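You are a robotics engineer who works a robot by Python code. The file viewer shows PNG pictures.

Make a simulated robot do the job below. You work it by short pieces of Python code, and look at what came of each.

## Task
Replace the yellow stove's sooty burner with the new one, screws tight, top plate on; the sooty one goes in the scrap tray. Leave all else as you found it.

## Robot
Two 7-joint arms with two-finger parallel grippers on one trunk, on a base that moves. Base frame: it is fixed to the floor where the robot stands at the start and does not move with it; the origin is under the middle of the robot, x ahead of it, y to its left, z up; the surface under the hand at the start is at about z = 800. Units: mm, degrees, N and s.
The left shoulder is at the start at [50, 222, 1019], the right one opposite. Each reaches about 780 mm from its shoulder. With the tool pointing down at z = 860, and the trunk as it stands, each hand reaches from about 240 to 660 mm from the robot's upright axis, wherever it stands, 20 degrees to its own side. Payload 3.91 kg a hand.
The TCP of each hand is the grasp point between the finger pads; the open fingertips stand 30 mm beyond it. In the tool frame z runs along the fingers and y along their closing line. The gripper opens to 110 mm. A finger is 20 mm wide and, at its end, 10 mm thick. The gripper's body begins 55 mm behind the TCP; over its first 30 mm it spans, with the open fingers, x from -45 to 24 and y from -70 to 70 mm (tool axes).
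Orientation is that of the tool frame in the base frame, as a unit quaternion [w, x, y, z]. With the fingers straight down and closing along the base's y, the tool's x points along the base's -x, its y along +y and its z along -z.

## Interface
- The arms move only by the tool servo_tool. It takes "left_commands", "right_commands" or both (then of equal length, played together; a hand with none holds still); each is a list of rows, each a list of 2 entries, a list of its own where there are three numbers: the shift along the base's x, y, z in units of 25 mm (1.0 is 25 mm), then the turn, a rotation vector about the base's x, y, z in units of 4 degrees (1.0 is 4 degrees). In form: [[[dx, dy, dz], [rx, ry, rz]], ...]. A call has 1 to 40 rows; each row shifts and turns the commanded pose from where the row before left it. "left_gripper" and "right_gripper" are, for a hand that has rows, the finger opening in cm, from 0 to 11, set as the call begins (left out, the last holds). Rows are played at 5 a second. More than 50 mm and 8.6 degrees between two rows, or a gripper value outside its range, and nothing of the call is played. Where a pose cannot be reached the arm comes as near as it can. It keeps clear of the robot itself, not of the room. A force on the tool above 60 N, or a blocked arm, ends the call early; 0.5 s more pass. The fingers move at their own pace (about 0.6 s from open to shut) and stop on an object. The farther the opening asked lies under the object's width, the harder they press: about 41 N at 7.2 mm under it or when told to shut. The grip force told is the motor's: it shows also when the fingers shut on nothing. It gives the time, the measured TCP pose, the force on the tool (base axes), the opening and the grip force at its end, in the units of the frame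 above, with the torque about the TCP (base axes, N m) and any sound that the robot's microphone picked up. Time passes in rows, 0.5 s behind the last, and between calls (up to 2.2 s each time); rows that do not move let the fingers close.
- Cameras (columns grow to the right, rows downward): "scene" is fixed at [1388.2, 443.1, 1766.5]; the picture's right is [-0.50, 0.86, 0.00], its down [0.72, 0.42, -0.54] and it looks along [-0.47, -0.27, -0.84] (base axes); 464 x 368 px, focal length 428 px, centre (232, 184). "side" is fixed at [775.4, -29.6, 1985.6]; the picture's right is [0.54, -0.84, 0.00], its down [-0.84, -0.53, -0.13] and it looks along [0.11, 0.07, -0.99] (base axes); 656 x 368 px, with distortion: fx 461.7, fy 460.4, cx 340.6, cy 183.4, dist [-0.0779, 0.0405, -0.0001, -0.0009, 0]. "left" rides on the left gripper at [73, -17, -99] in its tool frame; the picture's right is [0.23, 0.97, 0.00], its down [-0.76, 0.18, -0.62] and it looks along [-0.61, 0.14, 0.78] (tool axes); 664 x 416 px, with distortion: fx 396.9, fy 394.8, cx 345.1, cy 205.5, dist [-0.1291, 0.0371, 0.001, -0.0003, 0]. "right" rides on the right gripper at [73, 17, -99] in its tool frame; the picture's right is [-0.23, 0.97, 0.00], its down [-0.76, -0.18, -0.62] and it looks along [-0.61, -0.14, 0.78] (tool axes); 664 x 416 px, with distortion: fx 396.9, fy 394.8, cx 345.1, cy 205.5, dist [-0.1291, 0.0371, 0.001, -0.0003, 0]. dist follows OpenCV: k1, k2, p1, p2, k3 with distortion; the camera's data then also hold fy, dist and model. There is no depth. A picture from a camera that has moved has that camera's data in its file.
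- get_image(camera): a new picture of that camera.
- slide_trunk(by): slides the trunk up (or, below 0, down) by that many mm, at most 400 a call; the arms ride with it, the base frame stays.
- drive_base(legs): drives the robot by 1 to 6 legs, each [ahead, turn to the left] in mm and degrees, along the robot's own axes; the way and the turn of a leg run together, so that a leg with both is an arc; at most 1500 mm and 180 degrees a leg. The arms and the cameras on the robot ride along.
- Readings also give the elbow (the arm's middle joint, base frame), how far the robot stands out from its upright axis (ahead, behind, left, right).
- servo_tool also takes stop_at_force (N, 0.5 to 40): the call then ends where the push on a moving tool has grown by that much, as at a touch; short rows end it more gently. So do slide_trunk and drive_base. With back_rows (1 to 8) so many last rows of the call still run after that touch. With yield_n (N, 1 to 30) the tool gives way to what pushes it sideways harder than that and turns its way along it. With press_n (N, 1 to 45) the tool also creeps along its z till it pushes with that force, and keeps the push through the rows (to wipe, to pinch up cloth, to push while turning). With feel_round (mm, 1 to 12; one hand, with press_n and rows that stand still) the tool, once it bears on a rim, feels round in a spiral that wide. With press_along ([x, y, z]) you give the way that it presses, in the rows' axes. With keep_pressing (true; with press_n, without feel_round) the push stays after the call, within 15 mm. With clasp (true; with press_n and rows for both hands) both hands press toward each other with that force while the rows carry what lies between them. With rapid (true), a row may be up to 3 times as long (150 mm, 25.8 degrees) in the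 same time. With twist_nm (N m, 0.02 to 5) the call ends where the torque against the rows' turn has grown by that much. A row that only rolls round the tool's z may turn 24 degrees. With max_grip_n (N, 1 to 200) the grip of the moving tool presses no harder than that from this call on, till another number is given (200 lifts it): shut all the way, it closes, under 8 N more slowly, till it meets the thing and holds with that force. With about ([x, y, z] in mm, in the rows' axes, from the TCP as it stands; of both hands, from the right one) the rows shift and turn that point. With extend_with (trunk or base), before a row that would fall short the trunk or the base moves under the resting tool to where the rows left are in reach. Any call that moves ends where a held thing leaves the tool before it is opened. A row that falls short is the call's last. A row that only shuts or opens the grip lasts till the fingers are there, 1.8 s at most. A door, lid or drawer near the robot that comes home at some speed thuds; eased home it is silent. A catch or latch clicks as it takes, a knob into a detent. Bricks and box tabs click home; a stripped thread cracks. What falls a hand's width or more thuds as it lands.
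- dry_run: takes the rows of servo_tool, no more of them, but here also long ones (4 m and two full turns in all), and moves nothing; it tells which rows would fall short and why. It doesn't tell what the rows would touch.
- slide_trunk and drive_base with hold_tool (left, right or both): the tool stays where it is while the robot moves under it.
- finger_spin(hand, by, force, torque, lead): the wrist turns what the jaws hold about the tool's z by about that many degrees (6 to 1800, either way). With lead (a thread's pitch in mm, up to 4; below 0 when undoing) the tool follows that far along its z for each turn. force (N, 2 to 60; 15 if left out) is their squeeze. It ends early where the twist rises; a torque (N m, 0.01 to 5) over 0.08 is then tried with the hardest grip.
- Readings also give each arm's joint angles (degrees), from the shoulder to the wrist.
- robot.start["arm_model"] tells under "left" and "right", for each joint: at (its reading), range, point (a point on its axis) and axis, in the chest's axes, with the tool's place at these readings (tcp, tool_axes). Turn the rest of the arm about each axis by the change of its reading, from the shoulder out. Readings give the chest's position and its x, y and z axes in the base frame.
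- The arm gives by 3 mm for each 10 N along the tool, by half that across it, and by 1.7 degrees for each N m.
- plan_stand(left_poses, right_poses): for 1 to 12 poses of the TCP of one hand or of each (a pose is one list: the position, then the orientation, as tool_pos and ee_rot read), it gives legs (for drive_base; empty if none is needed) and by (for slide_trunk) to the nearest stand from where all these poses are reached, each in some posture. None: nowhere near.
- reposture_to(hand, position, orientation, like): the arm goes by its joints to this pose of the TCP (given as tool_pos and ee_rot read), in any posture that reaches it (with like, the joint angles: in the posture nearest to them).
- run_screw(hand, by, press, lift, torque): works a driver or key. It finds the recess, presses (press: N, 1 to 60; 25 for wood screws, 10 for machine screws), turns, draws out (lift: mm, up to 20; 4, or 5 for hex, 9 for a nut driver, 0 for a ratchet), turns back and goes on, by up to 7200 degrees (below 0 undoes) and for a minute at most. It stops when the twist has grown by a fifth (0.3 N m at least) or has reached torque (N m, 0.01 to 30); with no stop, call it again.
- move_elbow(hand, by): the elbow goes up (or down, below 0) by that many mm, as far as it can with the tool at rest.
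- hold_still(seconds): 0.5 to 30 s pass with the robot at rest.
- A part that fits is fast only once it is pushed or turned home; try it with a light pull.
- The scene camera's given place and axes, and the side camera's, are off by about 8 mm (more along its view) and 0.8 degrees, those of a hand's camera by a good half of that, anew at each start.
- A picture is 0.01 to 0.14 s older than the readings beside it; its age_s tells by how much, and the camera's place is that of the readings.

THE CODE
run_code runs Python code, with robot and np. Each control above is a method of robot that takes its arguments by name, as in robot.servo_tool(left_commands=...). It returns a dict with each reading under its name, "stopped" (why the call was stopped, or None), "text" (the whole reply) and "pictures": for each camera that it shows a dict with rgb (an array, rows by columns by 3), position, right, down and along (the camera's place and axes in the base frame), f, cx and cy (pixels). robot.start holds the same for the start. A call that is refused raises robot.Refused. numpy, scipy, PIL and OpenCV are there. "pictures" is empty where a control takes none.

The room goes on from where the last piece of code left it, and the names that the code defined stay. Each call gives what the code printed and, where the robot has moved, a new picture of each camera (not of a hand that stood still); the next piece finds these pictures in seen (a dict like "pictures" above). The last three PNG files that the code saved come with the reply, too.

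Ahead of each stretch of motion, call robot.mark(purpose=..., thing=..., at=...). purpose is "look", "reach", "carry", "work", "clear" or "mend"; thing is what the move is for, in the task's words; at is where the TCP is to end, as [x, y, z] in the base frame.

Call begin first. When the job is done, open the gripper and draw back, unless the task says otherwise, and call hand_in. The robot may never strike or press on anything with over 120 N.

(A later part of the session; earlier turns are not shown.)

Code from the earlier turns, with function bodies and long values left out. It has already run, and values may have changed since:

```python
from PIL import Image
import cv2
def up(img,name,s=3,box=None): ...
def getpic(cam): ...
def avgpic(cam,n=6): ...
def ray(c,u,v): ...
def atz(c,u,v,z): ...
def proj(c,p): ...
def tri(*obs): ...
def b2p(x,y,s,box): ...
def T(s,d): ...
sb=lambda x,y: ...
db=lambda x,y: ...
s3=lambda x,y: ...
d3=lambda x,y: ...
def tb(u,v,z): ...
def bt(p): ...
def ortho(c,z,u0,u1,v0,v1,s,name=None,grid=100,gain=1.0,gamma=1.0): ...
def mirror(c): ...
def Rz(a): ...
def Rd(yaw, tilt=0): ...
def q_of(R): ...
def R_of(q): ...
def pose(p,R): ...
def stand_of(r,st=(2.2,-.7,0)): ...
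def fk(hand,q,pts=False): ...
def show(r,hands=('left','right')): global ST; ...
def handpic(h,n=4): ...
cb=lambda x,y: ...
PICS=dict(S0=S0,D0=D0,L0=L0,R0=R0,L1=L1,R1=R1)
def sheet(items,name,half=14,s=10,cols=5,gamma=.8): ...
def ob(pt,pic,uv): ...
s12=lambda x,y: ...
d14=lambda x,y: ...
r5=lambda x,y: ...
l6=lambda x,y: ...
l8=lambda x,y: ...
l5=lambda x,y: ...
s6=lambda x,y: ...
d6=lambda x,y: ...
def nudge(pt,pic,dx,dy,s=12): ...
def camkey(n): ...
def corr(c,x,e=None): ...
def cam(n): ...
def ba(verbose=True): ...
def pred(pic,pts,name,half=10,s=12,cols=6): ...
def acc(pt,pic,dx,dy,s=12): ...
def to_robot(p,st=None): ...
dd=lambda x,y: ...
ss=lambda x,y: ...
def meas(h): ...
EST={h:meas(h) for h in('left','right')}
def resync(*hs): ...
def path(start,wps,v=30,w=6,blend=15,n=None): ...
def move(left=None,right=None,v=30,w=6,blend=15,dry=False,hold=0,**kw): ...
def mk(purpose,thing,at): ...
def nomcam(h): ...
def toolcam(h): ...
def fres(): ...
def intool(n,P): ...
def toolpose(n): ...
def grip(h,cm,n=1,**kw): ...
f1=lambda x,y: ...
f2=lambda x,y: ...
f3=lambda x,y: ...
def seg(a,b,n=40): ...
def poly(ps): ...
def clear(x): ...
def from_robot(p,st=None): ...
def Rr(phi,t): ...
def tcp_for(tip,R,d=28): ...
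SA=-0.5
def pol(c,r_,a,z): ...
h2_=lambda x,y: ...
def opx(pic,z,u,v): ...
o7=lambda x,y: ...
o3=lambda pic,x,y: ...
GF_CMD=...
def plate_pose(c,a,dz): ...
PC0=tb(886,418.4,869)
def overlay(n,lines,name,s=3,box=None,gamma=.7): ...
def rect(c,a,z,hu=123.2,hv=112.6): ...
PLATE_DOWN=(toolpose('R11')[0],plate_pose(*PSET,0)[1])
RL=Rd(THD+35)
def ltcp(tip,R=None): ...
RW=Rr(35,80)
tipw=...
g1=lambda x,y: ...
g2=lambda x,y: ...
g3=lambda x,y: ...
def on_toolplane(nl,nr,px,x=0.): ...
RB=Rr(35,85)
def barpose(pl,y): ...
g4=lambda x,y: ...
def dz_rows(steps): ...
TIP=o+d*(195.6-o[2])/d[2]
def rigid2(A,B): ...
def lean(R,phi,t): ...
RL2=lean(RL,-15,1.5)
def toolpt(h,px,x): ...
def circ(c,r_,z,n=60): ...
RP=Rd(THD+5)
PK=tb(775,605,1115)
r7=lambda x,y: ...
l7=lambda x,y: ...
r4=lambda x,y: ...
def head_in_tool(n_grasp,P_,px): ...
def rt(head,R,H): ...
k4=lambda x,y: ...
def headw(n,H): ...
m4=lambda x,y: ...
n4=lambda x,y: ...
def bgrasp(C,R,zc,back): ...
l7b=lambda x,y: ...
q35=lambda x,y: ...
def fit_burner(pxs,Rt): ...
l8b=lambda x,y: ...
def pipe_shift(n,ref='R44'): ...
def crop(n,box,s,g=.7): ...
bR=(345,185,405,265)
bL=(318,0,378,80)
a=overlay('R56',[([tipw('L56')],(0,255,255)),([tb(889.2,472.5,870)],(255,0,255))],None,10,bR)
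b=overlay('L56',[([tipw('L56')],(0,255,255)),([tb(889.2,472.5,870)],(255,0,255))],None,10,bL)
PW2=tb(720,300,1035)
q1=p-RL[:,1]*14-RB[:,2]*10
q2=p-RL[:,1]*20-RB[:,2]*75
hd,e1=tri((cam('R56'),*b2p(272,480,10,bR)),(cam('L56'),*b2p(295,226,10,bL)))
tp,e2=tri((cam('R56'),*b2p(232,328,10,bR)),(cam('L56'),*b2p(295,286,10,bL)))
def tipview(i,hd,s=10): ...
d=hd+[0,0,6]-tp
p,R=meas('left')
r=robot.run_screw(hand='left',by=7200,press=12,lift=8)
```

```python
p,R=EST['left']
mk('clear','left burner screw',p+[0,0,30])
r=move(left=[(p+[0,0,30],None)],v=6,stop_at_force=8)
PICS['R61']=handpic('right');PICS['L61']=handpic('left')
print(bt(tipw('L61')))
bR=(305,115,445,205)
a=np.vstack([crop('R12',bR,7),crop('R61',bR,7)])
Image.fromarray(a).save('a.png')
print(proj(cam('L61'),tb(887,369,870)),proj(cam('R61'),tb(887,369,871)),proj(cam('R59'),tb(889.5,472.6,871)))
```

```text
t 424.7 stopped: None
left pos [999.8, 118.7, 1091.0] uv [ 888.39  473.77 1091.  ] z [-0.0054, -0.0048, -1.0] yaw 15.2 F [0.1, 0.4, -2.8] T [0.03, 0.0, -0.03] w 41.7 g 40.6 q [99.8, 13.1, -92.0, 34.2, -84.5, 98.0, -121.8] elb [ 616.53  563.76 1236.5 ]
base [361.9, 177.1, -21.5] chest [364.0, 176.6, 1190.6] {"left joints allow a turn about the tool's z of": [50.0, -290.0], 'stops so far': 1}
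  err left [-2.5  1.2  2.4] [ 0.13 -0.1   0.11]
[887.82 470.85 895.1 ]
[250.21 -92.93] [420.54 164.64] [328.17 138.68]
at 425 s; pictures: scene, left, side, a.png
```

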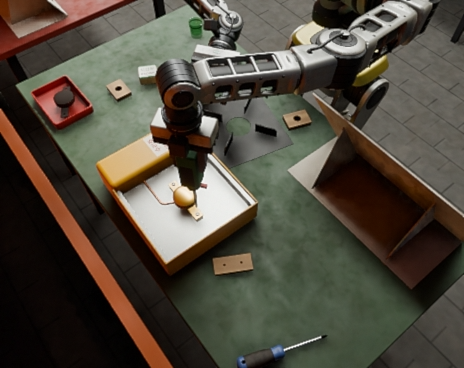

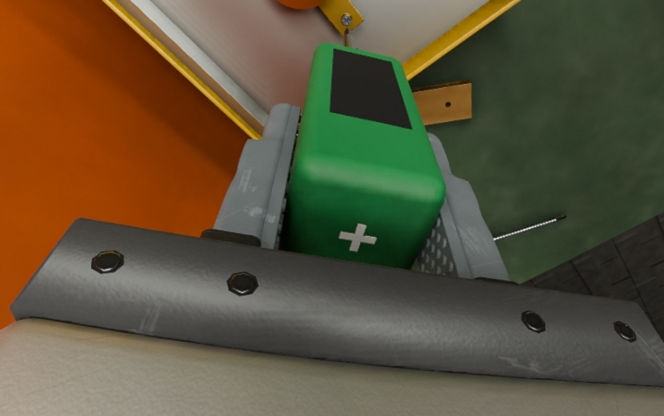

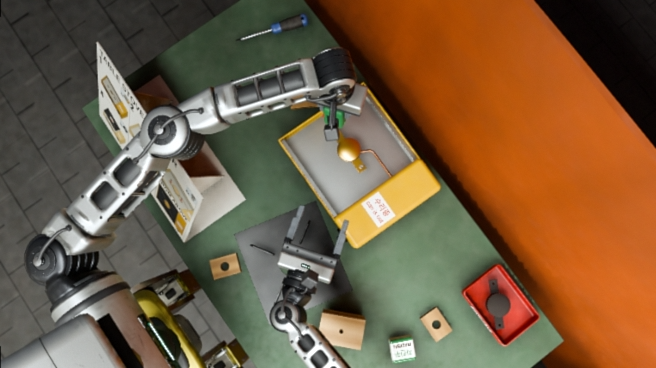

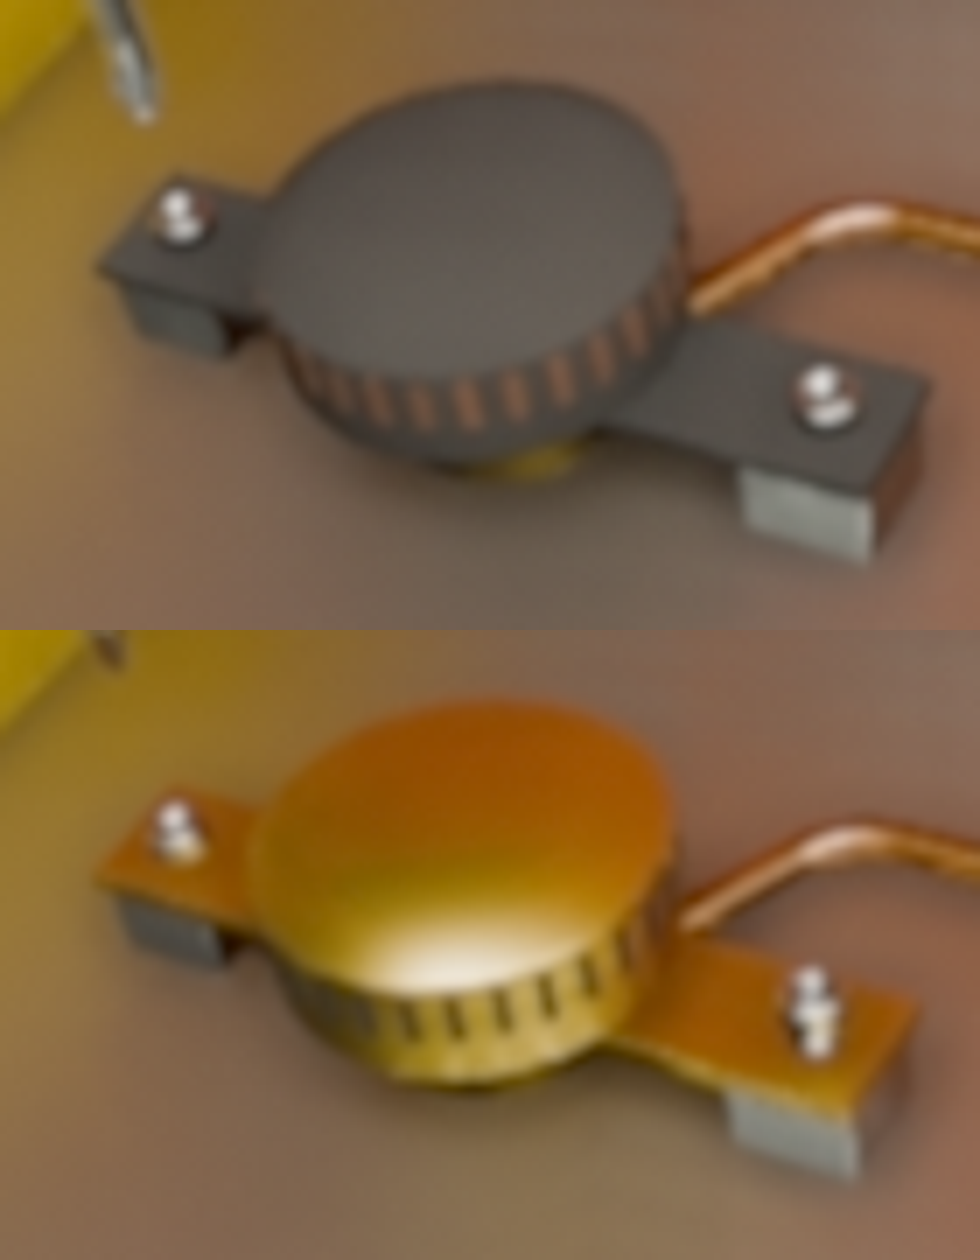

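```python
hdR=tb(887.0,369.3,871.5)
wp=[(ltcp(tb(888,440,905),RL),RL),(ltcp(tb(887,372,903),RL2),RL2),(ltcp(hdR+[0,0,7],RL2),RL2)]
r=move(left=wp,v=15,blend=6,dry=True)
if 'every row is in reach' in r['text']:
    mk('reach','right burner screw',wp[-1][0])
    r=move(left=wp,v=15,blend=6)
    PICS['R62']=handpic('right');PICS['L62']=handpic('left')
    print(bt(tipw('L62')))
    tipview('62',hdR)
```

```text
dry 11 every row is in reach
t 427.4 stopped: None
left pos [956.5, 25.7, 1075.1] uv [ 881.83  371.39 1075.1 ] z [0.0175, -0.012, -0.9998] yaw 13.5 F [-0.9, 0.1, -3.3] T [-0.02, -0.02, 0.0] w 41.7 g 40.5 q [98.1, 1.1, -91.7, 30.8, -84.9, 95.1, -114.7] elb [ 623.43  499.26 1231.7 ]
base [361.9, 177.1, -21.5] chest [364.1, 176.5, 1190.6] {"left joints allow a turn about the tool's z of": [50.0, -280.0], 'stops so far': 1}
  err left [-0.53  0.17  1.06] [ 0.2   0.2  -0.15]
[886.25 369.44 879.06]
R (390, 119, 450, 194)
L (316, 0, 376, 75)
at 427 s; pictures: scene, left, side, a.png
```

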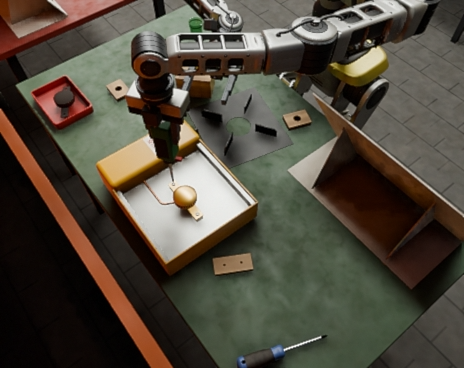

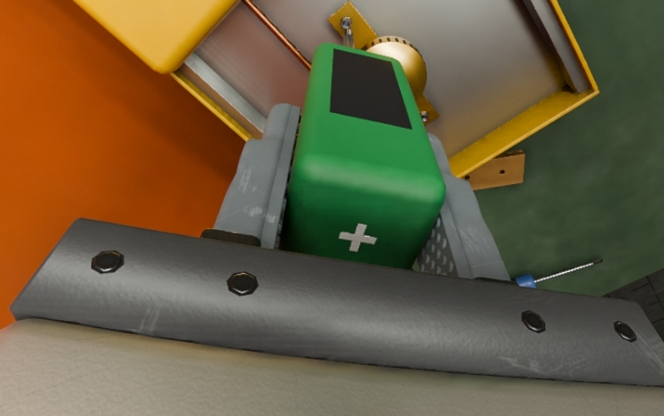

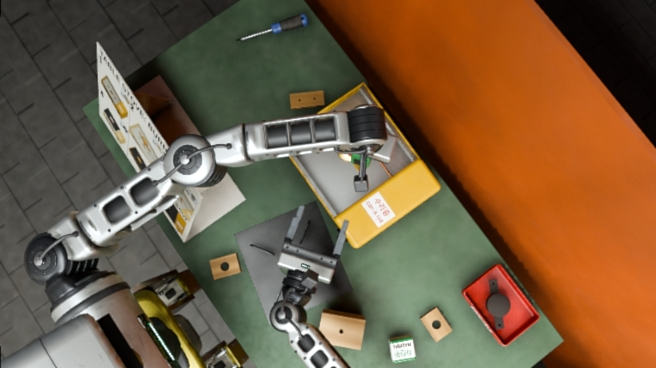

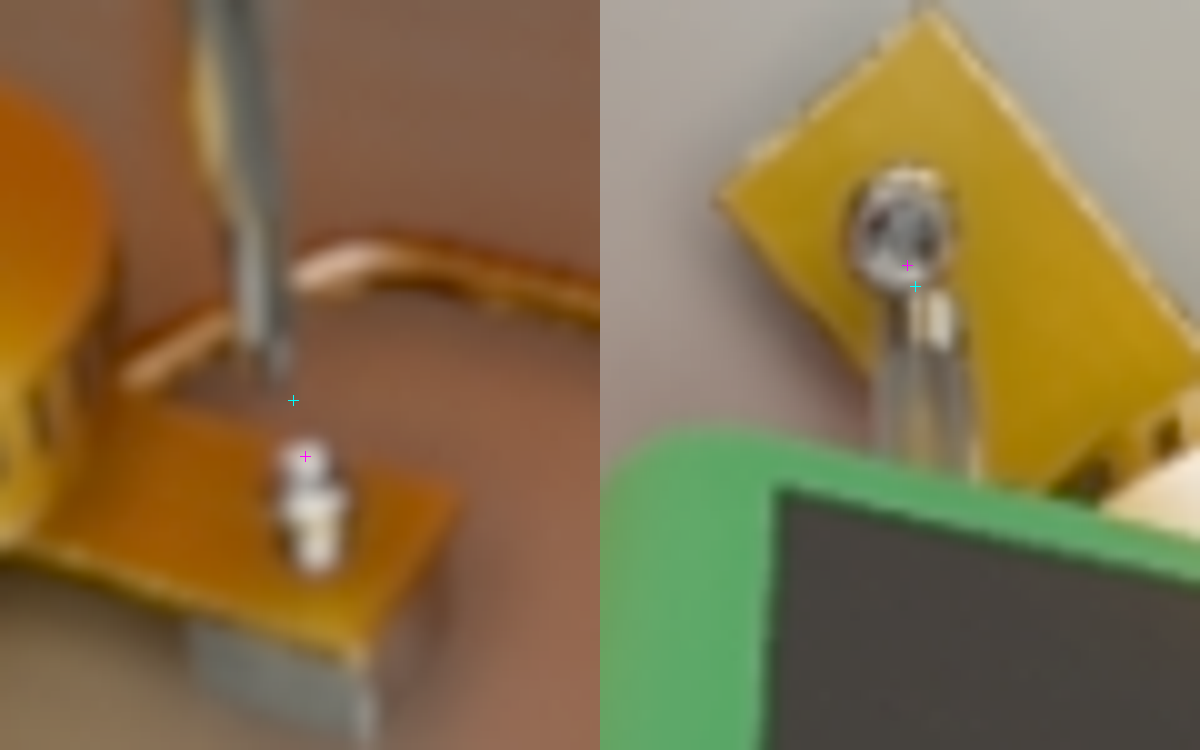

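```python
bR=(390,119,450,194);bL=(316,0,376,75)
hd2,e1=tri((cam('R62'),*b2p(309,466,10,bR)),(cam('L62'),*b2p(301,238,10,bL)))
tp2,e2=tri((cam('R62'),*b2p(274,388,10,bR)),(cam('L62'),*b2p(316,287,10,bL)))
print(bt(hd2),e1,bt(tp2),e2)
p,R=toolpose('L62')
print('in tool',R.T@(hd2-tp2))
for z in (869,871,873):
    h=atz(cam('L62'),*b2p(301,238,10,bL),z);print(z,bt(h),R.T@(h-tipw('L62')))
# same for earlier left screw
p,R=toolpose('L59')
for z in (869,871,873):
    h=atz(cam('L59'),*b2p(310,262,10,(318,0,378,75)),z);print(z,bt(h),R.T@(h-tipw('L59')))
```

```text
[885.81 367.87 871.8 ] [0.4, 0.4] [885.6  369.9  880.94] [0.8, 0.8]
in tool [ 1.13 -1.65  9.15]
869 [886.47 367.99 869.  ] [ 0.8  -1.16 10.07]
871 [886.12 367.64 871.  ] [ 1.26 -1.28  8.06]
873 [885.77 367.29 873.  ] [ 1.72 -1.4   6.06]
869 [889.32 472.3  869.  ] [-0.15  1.25  8.83]
871 [889.02 471.93 871.  ] [0.32 1.11 6.83]
873 [888.73 471.56 873.  ] [0.78 0.98 4.83]
at 427 s; pictures: none, as the robot has not moved
```

```python
p,R=EST['left']
d=tb(0,-1.8,-2.5)
r=move(left=[(p+d,None)],v=5)
PICS['R63']=handpic('right');PICS['L63']=handpic('left')
print(bt(tipw('L63')))
tipview('63',hd2)
```

```text
t 427.9 stopped: None
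left pos [957.9, 23.0, 1072.8] uv [ 884.11  369.39 1072.8 ] z [0.0175, -0.012, -0.9998] yaw 13.5 F [0.1, 0.0, -3.3] T [0.01, 0.01, -0.02] w 41.7 g 40.9 q [97.9, 0.7, -91.8, 30.3, -84.9, 94.9, -114.7] elb [ 620.61  497.41 1230.  ]
base [361.9, 177.1, -21.5] chest [364.1, 176.4, 1190.6] {"left joints allow a turn about the tool's z of": [50.0, -280.0], 'stops so far': 1}
  err left [ 1.68 -0.91  0.94] [ 0.14  0.14 -0.1 ]
[886.68 367.75 876.32]
R (390, 120, 450, 195)
L (318, 0, 378, 75)
at 428 s; pictures: scene, side, a.png
```

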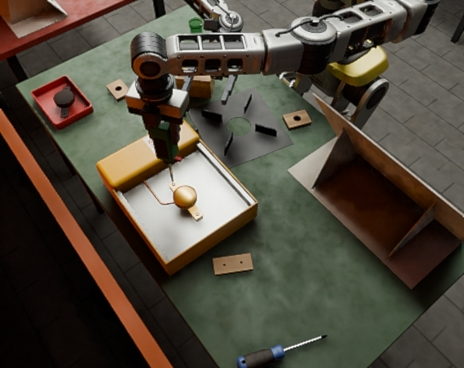

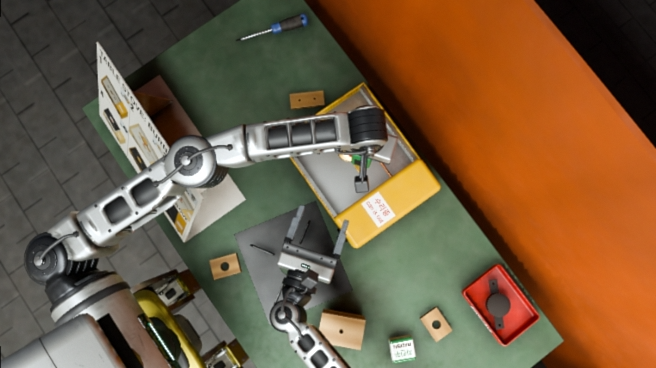

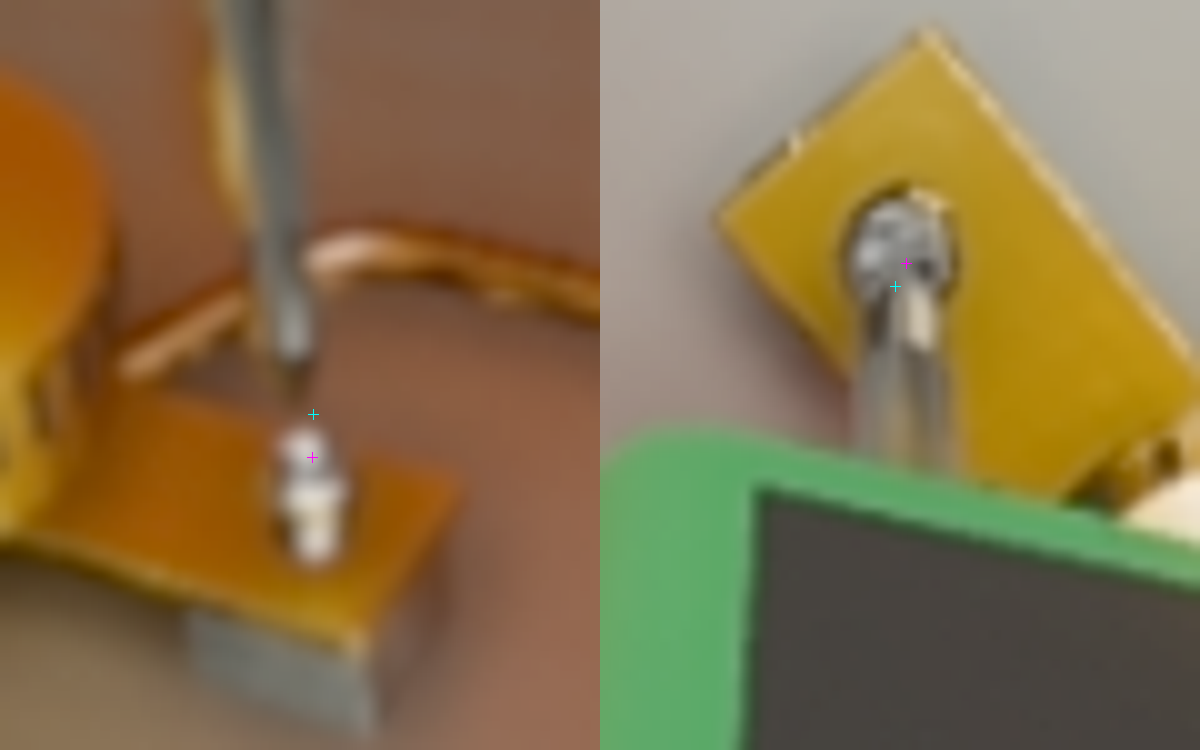

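```python
p,R=meas('left')
mk('work','right burner screw',[p[0],p[1],1059])
r=robot.run_screw(hand='left',by=7200,press=12,lift=8);show(r,('left',));resync('left')
PICS['R64']=handpic('right');PICS['L64']=handpic('left')
print(bt(tipw('L64')))
tipview('64',hd2)
```

```text
t 449.6 stopped: the twist has grown
left pos [957.8, 22.8, 1060.1] uv [ 884.09  369.16 1060.1 ] z [0.0098, -0.0128, -0.9999] yaw 15.4 F [0.2, -0.8, -6.0] T [-0.05, -0.01, 0.08] w 41.7 g 40.8 q [96.6, 0.7, -91.9, 30.1, -85.2, 93.9, -113.2] elb [ 621.14  496.33 1222.5 ]
base [361.9, 177.1, -21.5] chest [364.3, 176.4, 1190.6] {'heard': 'click', 'stops so far': 1, 'turned': 0.0}
[886.4  367.15 864.  ]
R (390, 120, 450, 195)
L (318, 0, 378, 75)
at 450 s; pictures: scene, left, side, a.png
```

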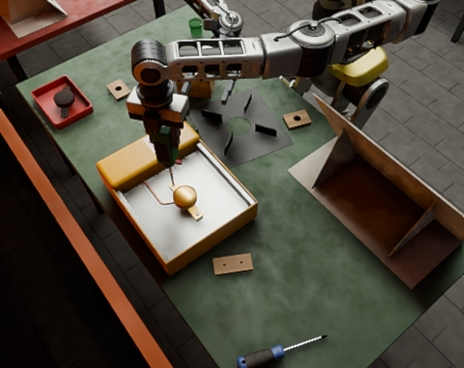

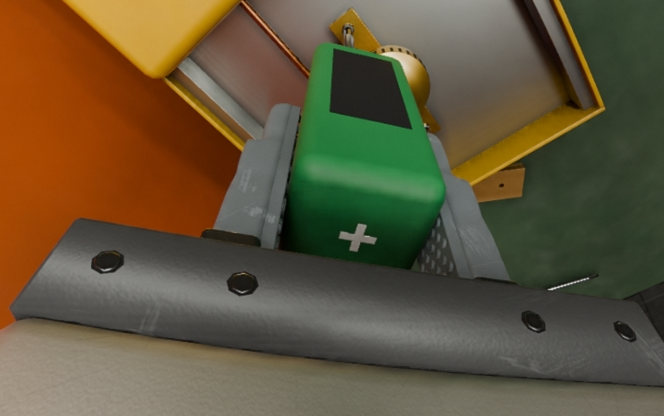

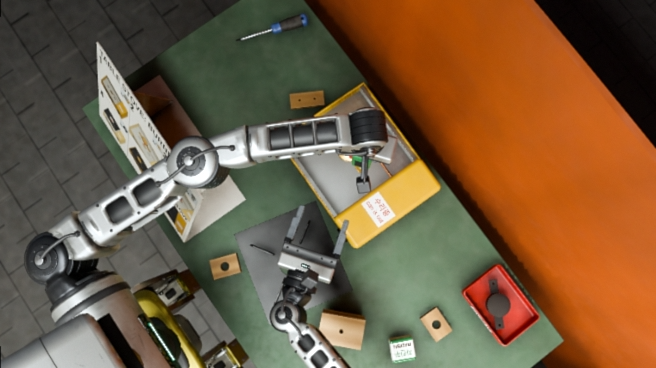

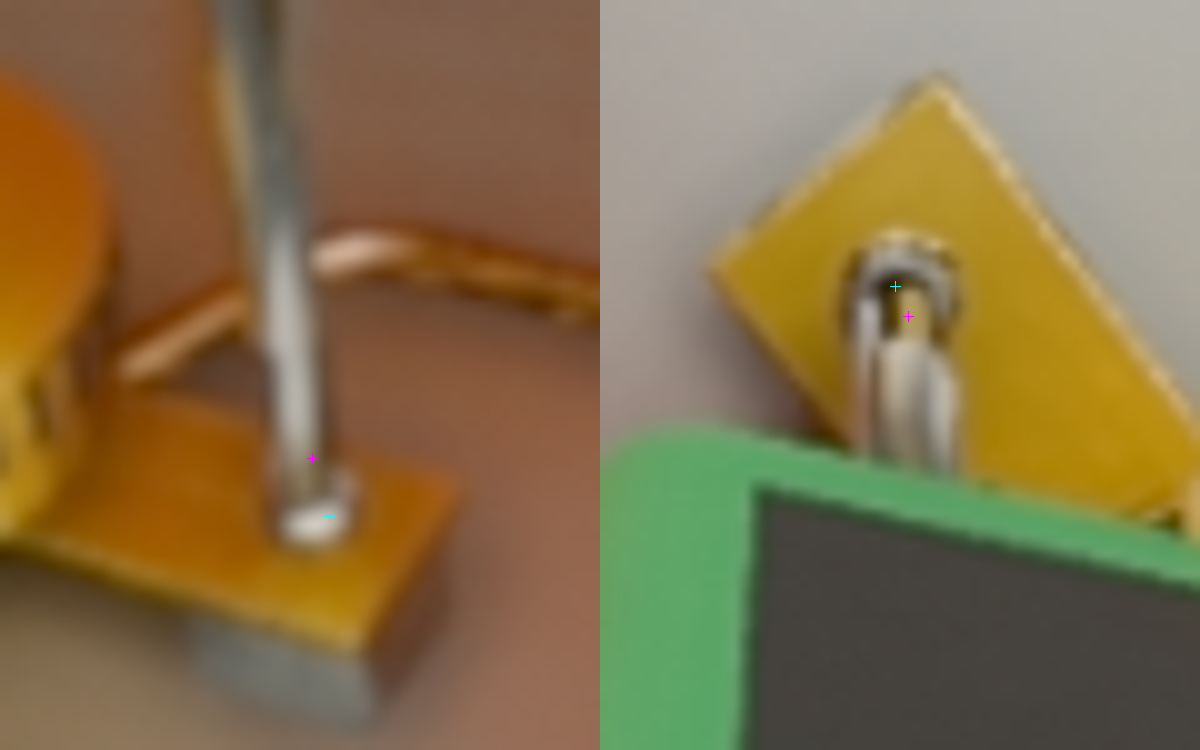

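```python
p,R=EST['left']
mk('clear','right burner screw',p-R[:,2]*32)
r=move(left=[(p-R[:,2]*32,None)],v=6,stop_at_force=8)
PICS['R65']=handpic('right',8);PICS['L65']=handpic('left')
print(bt(tipw('L65')))
bR=(305,115,445,205)
a=np.vstack([crop('R12',bR,7),crop('R65',bR,7)])
Image.fromarray(a).save('a.png')
F=(0,0,664,416)
a=np.vstack([np.hstack([crop('L6',F,1),crop('L9',F,1)]),np.hstack([crop('R8',F,1),crop('R9',F,1)]),np.hstack([crop('R10',F,1),crop('R11',F,1)])])
Image.fromarray(a).save('b.png')
```

```text
t 451.5 stopped: None
left pos [957.2, 22.6, 1091.2] uv [ 883.61  368.76 1091.2 ] z [0.0095, -0.0108, -0.9999] yaw 15.3 F [-0.1, -0.3, -3.3] T [-0.01, -0.06, 0.03] w 41.7 g 40.3 q [99.7, -1.3, -91.2, 25.9, -84.5, 97.3, -115.3] elb [ 620.23  486.   1237.3 ]
base [361.9, 177.1, -21.5] chest [364.1, 176.5, 1190.6] {"left joints allow a turn about the tool's z of": [50.0, -280.0], 'stops so far': 1}
  err left [-0.29 -0.61 -0.9 ] [ 0.11  0.01 -0.11]
[885.12 366.49 895.17]
at 452 s; pictures: scene, left, side, a.png, b.png
```

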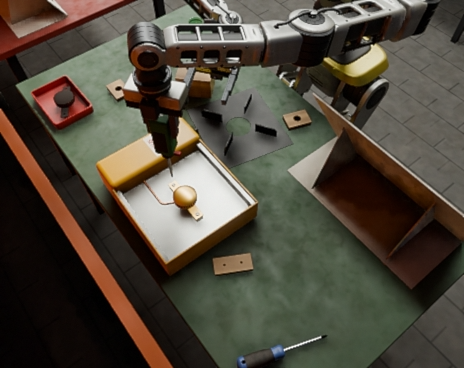

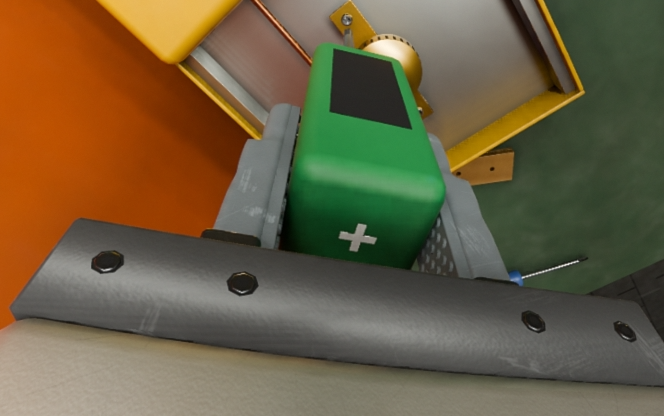

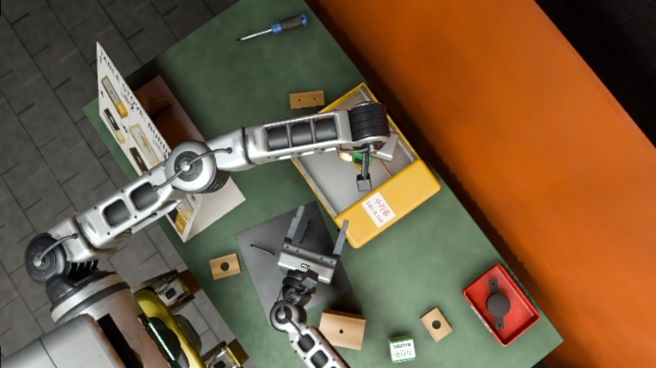

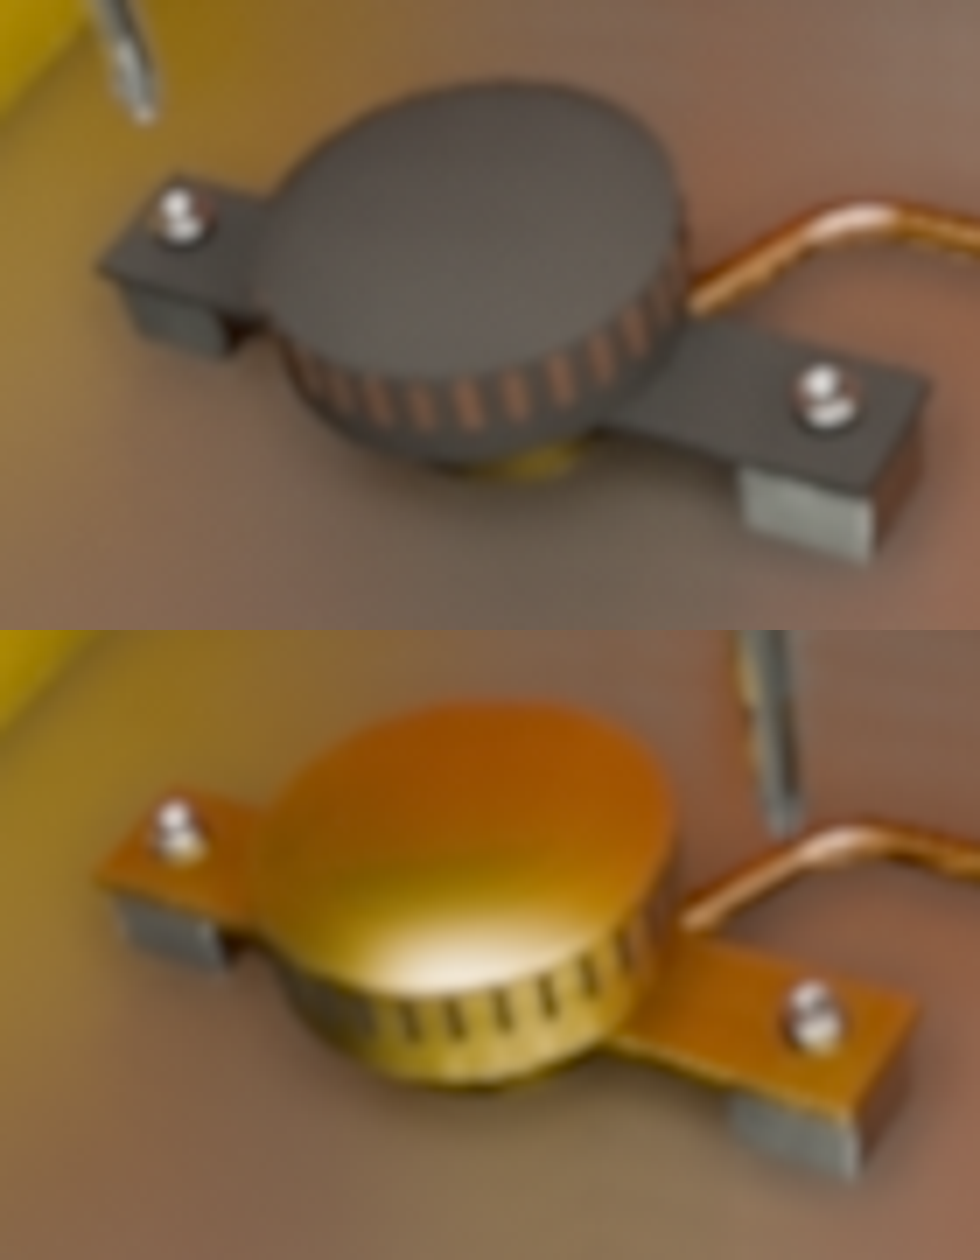

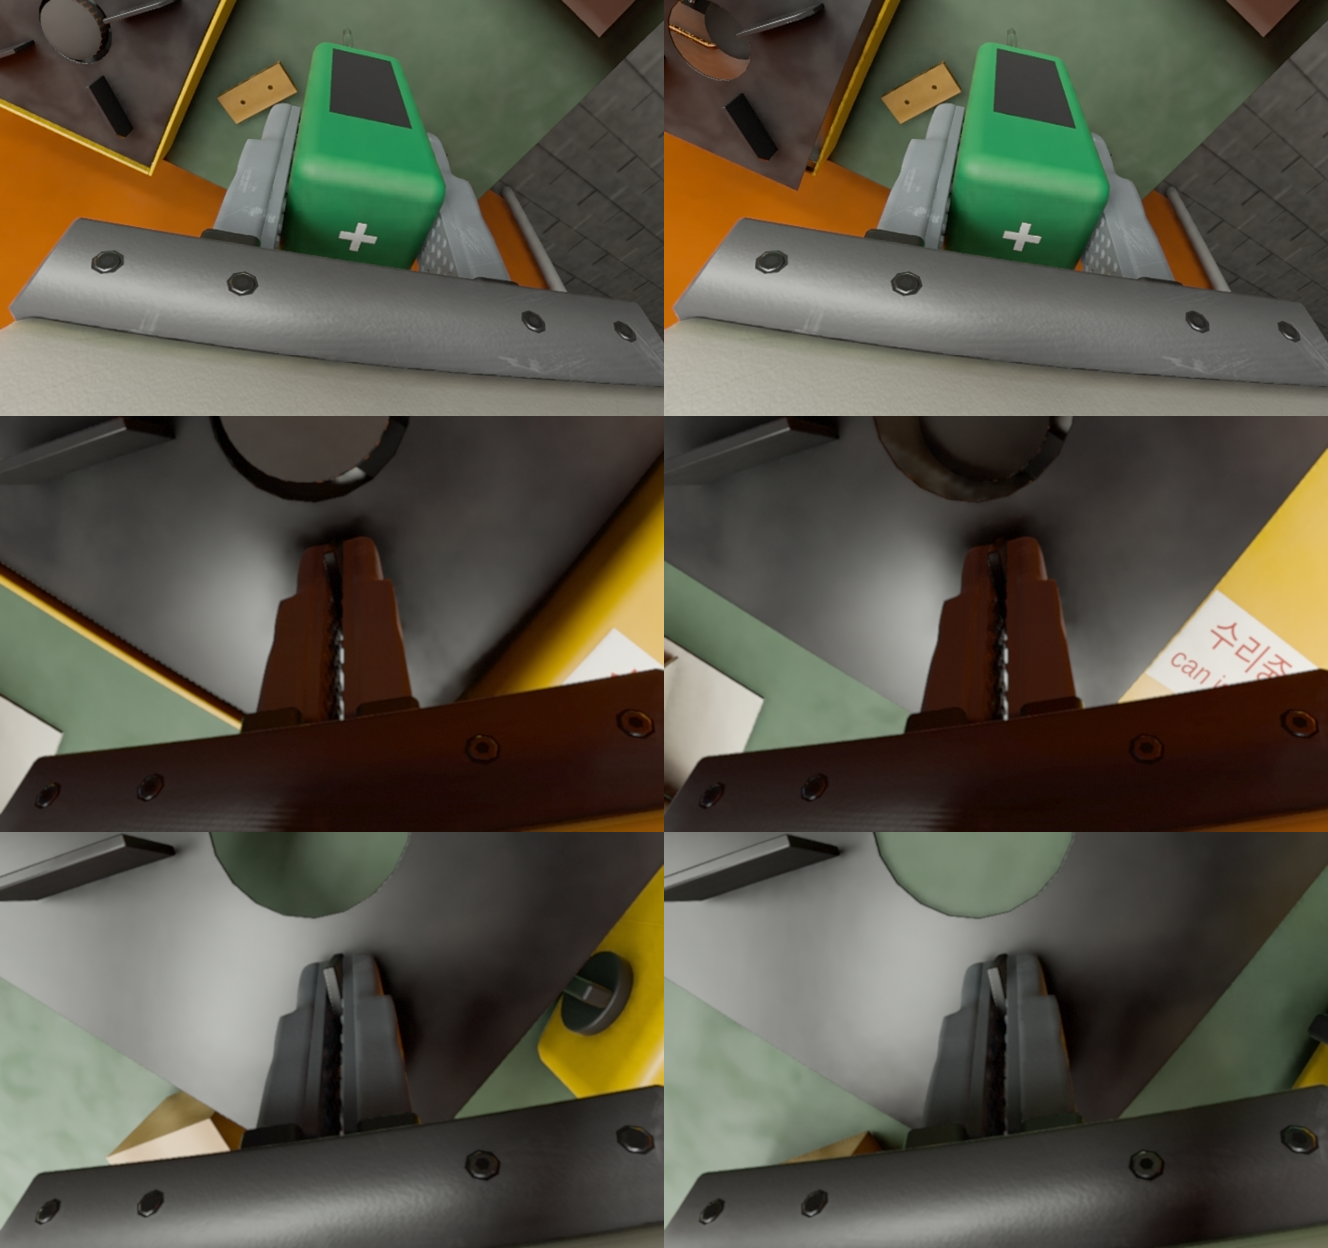

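```python
print(PLATE_DOWN, GF_CMD, SA, PC0)
wl=[(tb(870,395,1118),RL),(PK,RP)]
wr=[(tb(665,245,960),Rr(95,32)),(PLATE_DOWN[0]+[0,0,42],PLATE_DOWN[1])]
r=move(left=wl,right=wr,dry=True)
r=move(right=wr+[PLATE_DOWN],dry=True)
chain=wr+[PLATE_DOWN,plate_pose((608,281),76,40),plate_pose((690,312),52,55),plate_pose((800,365),18,58),plate_pose((888.2,420.8),-1.4,40),plate_pose((888.2,420.8),-1.4,0)]
r=move(right=chain,dry=True,v=45,w=8)
```

```text
(array([679.69, -26.37, 836.52]), array([[-0.16,  0.99, -0.06],
       [ 0.93,  0.17,  0.34],
       [ 0.34,  0.  , -0.94]])) (array([912.89,  39.91, 905.12]), array([[ 0.86,  0.39,  0.31],
       [ 0.37, -0.92,  0.13],
       [ 0.34,  0.  , -0.94]])) -0.5 [977.46  67.98 869.  ]
dry 20 every row is in reach
dry 21 every row is in reach
dry 29 every row is in reach
at 452 s; pictures: scene, side
```

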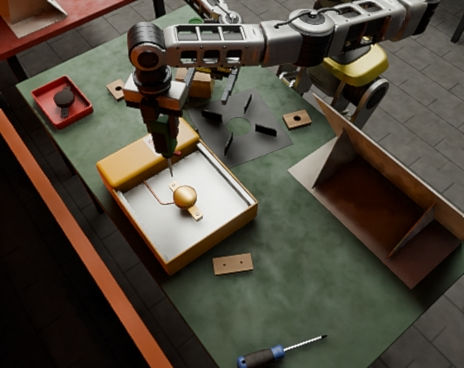

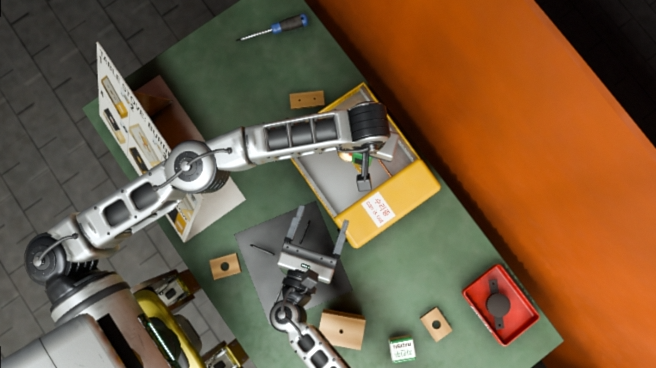

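```python
mk('reach','top plate',PLATE_DOWN[0])
r=move(left=wl,right=wr,right_gripper=3.0)
PICS['R66']=handpic('right');PICS['L66']=handpic('left',8);PICS['D66']=avgpic('side');PICS['S66']=avgpic('scene')
p,R=meas('right');print(p-PLATE_DOWN[0])
a=np.vstack([np.hstack([crop('R7',F,1),crop('R66',F,1)]),np.hstack([crop('L55',F,1),crop('L66',F,1)])])
Image.fromarray(a).save('b.png')
```

```text
t 455.9 stopped: None
left pos [941.9, 283.2, 1115.8] uv [ 774.69  606.   1115.8 ] z [0.0042, 0.0014, -1.0] yaw -16.4 F [0.9, -0.2, -3.5] T [-0.04, 0.01, 0.02] w 41.7 g 41.0 q [103.2, 51.4, -87.9, 81.6, -83.8, 103.4, -143.5] elb [ 527.45  734.15 1237.3 ]
right pos [678.9, -25.5, 880.9] uv [641.79 222.85 880.9 ] z [-0.0523, 0.3382, -0.9396] yaw -80.4 F [0.0, 0.1, -0.4] T [0.01, 0.01, 0.0] w 29.7 g 0.0 q [111.9, 15.2, -146.6, 105.1, -41.9, 28.4, -78.1] elb [ 598.35    3.92 1284.6 ]
base [361.9, 177.1, -21.5] chest [364.0, 176.4, 1190.5] {"left joints allow a turn about the tool's z of": [20.0, -310.0], "right joints allow a turn about the tool's z of": [250.0, -110.0], 'stops so far': 1}
  err left [0.07 1.05 0.8 ] [ 0.08 -0.24 -0.14]
  err right [-0.79  0.87  2.38] [ 0.13 -0.26 -0.1 ]
[-0.79  0.87 44.38]
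at 456 s; pictures: scene, right, left, side, b.png
```

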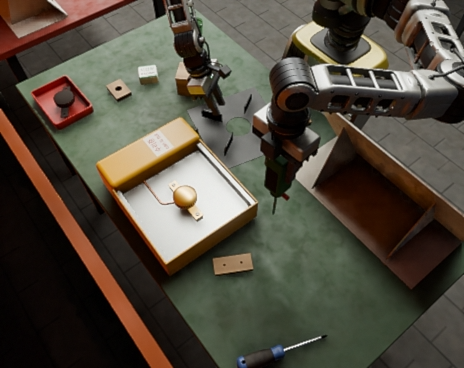

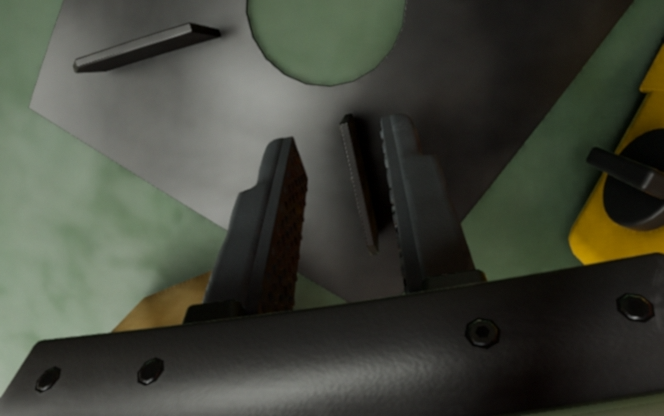

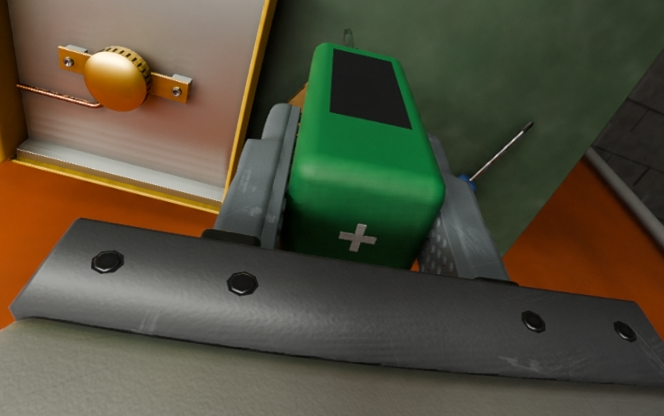

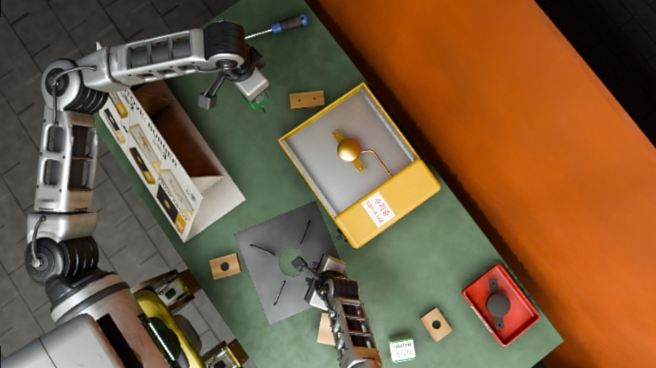

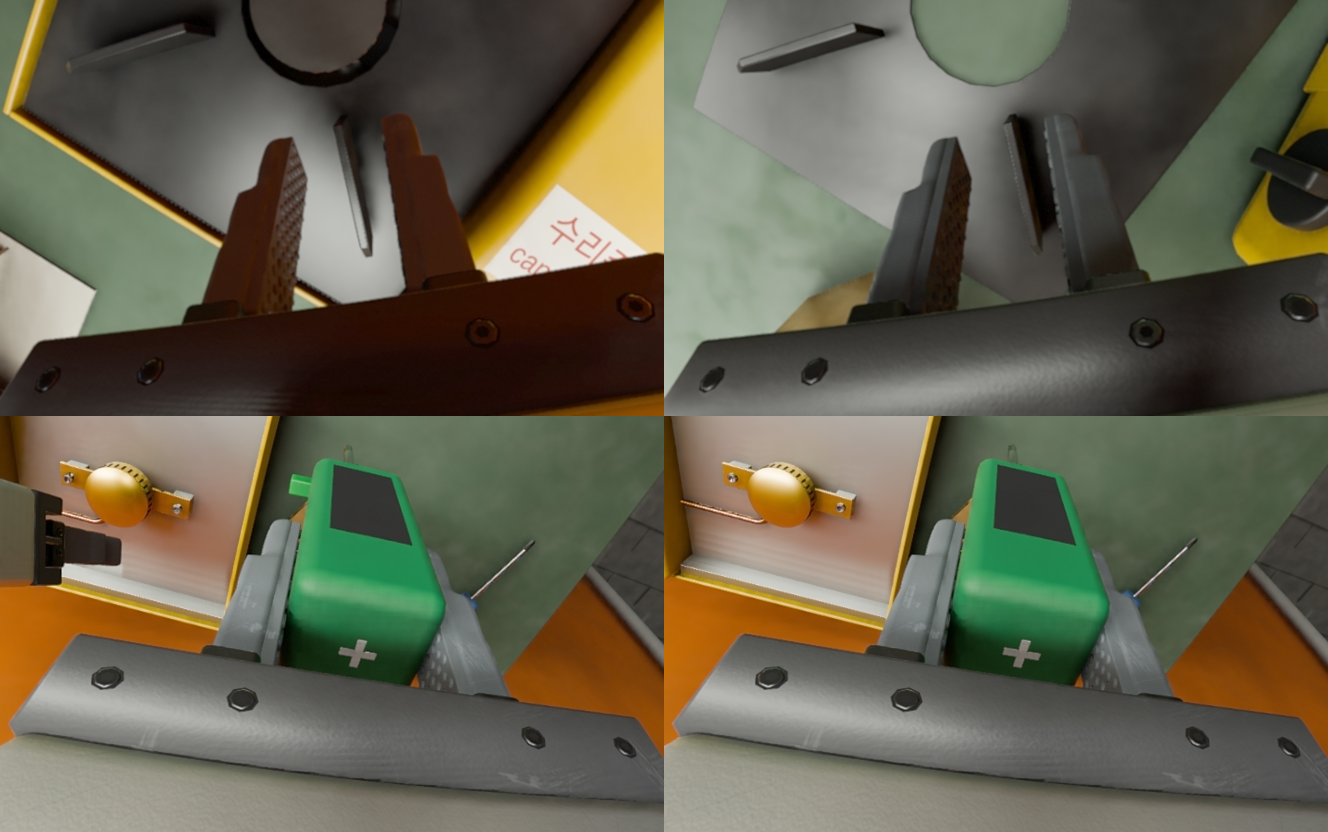

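```python
from scipy.optimize import least_squares
def hole_fit(n,z,seed):
    im=PICS[n]['rgb'];g=(im[...,1]-0.5*(im[...,0]+im[...,2]))/(im.sum(2)/3+10)
    m=(cv2.GaussianBlur(g.astype(np.float32),(0,0),1)>0.06).astype(np.uint8)
    k,lab=cv2.connectedComponents(m);m=(lab==lab[seed[1],seed[0]]).astype(np.uint8)
    cs=max(cv2.findContours(m,cv2.RETR_EXTERNAL,cv2.CHAIN_APPROX_NONE)[0],key=len)[:,0];cs=cs[cs[:,1]>2]
    c=cam(n);P=np.array([bt(atz(c,x,y,z))[:2] for x,y in cs])
    f=least_squares(lambda q:np.linalg.norm(P-q[:2],axis=1)-q[2],[*P.mean(0),38],loss='soft_l1');return f.x,np.std(f.fun)
print(hole_fit('R11',800.5,(310,40)),hole_fit('R66',800.5,(330,40)))
p,R=toolpose('R66')
for z in (818,822,826):
    a=atz(cam('R66'),343,124,z);b=atz(cam('R66'),373,252,z);print(z,R.T@(a-p),R.T@(b-p))
print(PLATE_DOWN[1].T@(p-PLATE_DOWN[0]), PLATE_DOWN[1].T@(EST['right'][0]-PLATE_DOWN[0]),PLATE_DOWN[1].T@(toolpose('R11')[0]-PLATE_DOWN[0]))
```

```text
(array([606.89, 282.16,  35.97]), np.float64(0.163979023967353)) (array([606.69, 282.21,  36.32]), np.float64(0.18573975100719214))
818 [-7.17 -1.3  63.92] [-66.74  -0.15  42.13]
822 [-5.35 -0.86 60.33] [-63.55   0.26  39.04]
826 [-3.53 -0.43 56.74] [-60.36   0.67  35.95]
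[ 16.83  -0.84 -40.68] [ 14.83  -0.18 -40.06] [0. 0. 0.]
at 456 s; pictures: none, as the robot has not moved
```

```python
r=move(right=[(PLATE_DOWN[0]+[-0.3,0,-0.5],PLATE_DOWN[1])],v=8,stop_at_force=6)
if not r['stopped']:
    r=grip('right',0,3)
    PICS['R67']=handpic('right')
    p,R=EST['right']
    mk('carry','top plate',plate_pose((888.2,420.8),-1.4,0)[0])
    r=move(right=[(p+[0,0,25],None)],v=8,hold=0)
    PICS['R68']=handpic('right');PICS['S68']=avgpic('scene');PICS['D68']=avgpic('side')
    a=np.vstack([np.hstack([crop('R11',F,1),crop('R67',F,1)]),np.hstack([crop('R10',F,1),crop('R68',F,1)])])
    Image.fromarray(a).save('b.png')
```

```text
t 458.3 stopped: None
right pos [680.2, -24.9, 835.3] uv [642.78 223.88 835.3 ] z [-0.0572, 0.3387, -0.9391] yaw -80.1 F [-0.5, -0.2, -0.7] T [0.01, -0.04, 0.02] w 29.7 g 0.1 q [100.4, 19.0, -140.5, 100.4, -58.3, 31.1, -69.6] elb [ 606.23  -18.23 1227.  ]
base [361.9, 177.1, -21.5] chest [364.1, 176.6, 1190.5] {"right joints allow a turn about the tool's z of": [250.0, -110.0], 'stops so far': 1}
  err right [ 0.81  1.47 -0.72] [ 0.18 -0.06  0.17]
t 459.3 stopped: None
right pos [680.4, -24.8, 835.2] uv [642.93 224.05 835.2 ] z [-0.057, 0.339, -0.939] yaw -80.2 F [0.6, -1.2, 0.4] T [0.01, -0.02, -0.11] w 3.7 g 41.5 q [100.4, 19.0, -140.5, 100.3, -58.2, 31.1, -69.5] elb [ 606.94  -13.98 1227.5 ]
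base [361.9, 177.1, -21.5] chest [364.1, 176.6, 1190.5] {'left_mean force': [0.04, -0.06, -3.26], 'right_mean force': [0.18, 0.05, 0.32], "right joints allow a turn about the tool's z of": [250.0, -110.0], 'stops so far': 1}
t 461.0 stopped: None
right pos [679.6, -26.0, 861.9] uv [642.62 222.64 861.9 ] z [-0.0579, 0.3295, -0.9424] yaw -80.1 F [-0.5, 0.5, -3.8] T [-0.31, -0.05, -0.01] w 3.7 g 40.3 q [99.0, 25.2, -131.9, 103.3, -67.9, 39.6, -62.5] elb [ 593.26  -45.51 1222.9 ]
base [361.9, 177.1, -21.5] chest [364.3, 176.5, 1191.2] {"right joints allow a turn about the tool's z of": [250.0, -110.0], 'stops so far': 1}
  err right [-0.03 -0.07  1.1 ] [-0.44 -0.01  0.14]
at 461 s; pictures: scene, right, side, b.png
```

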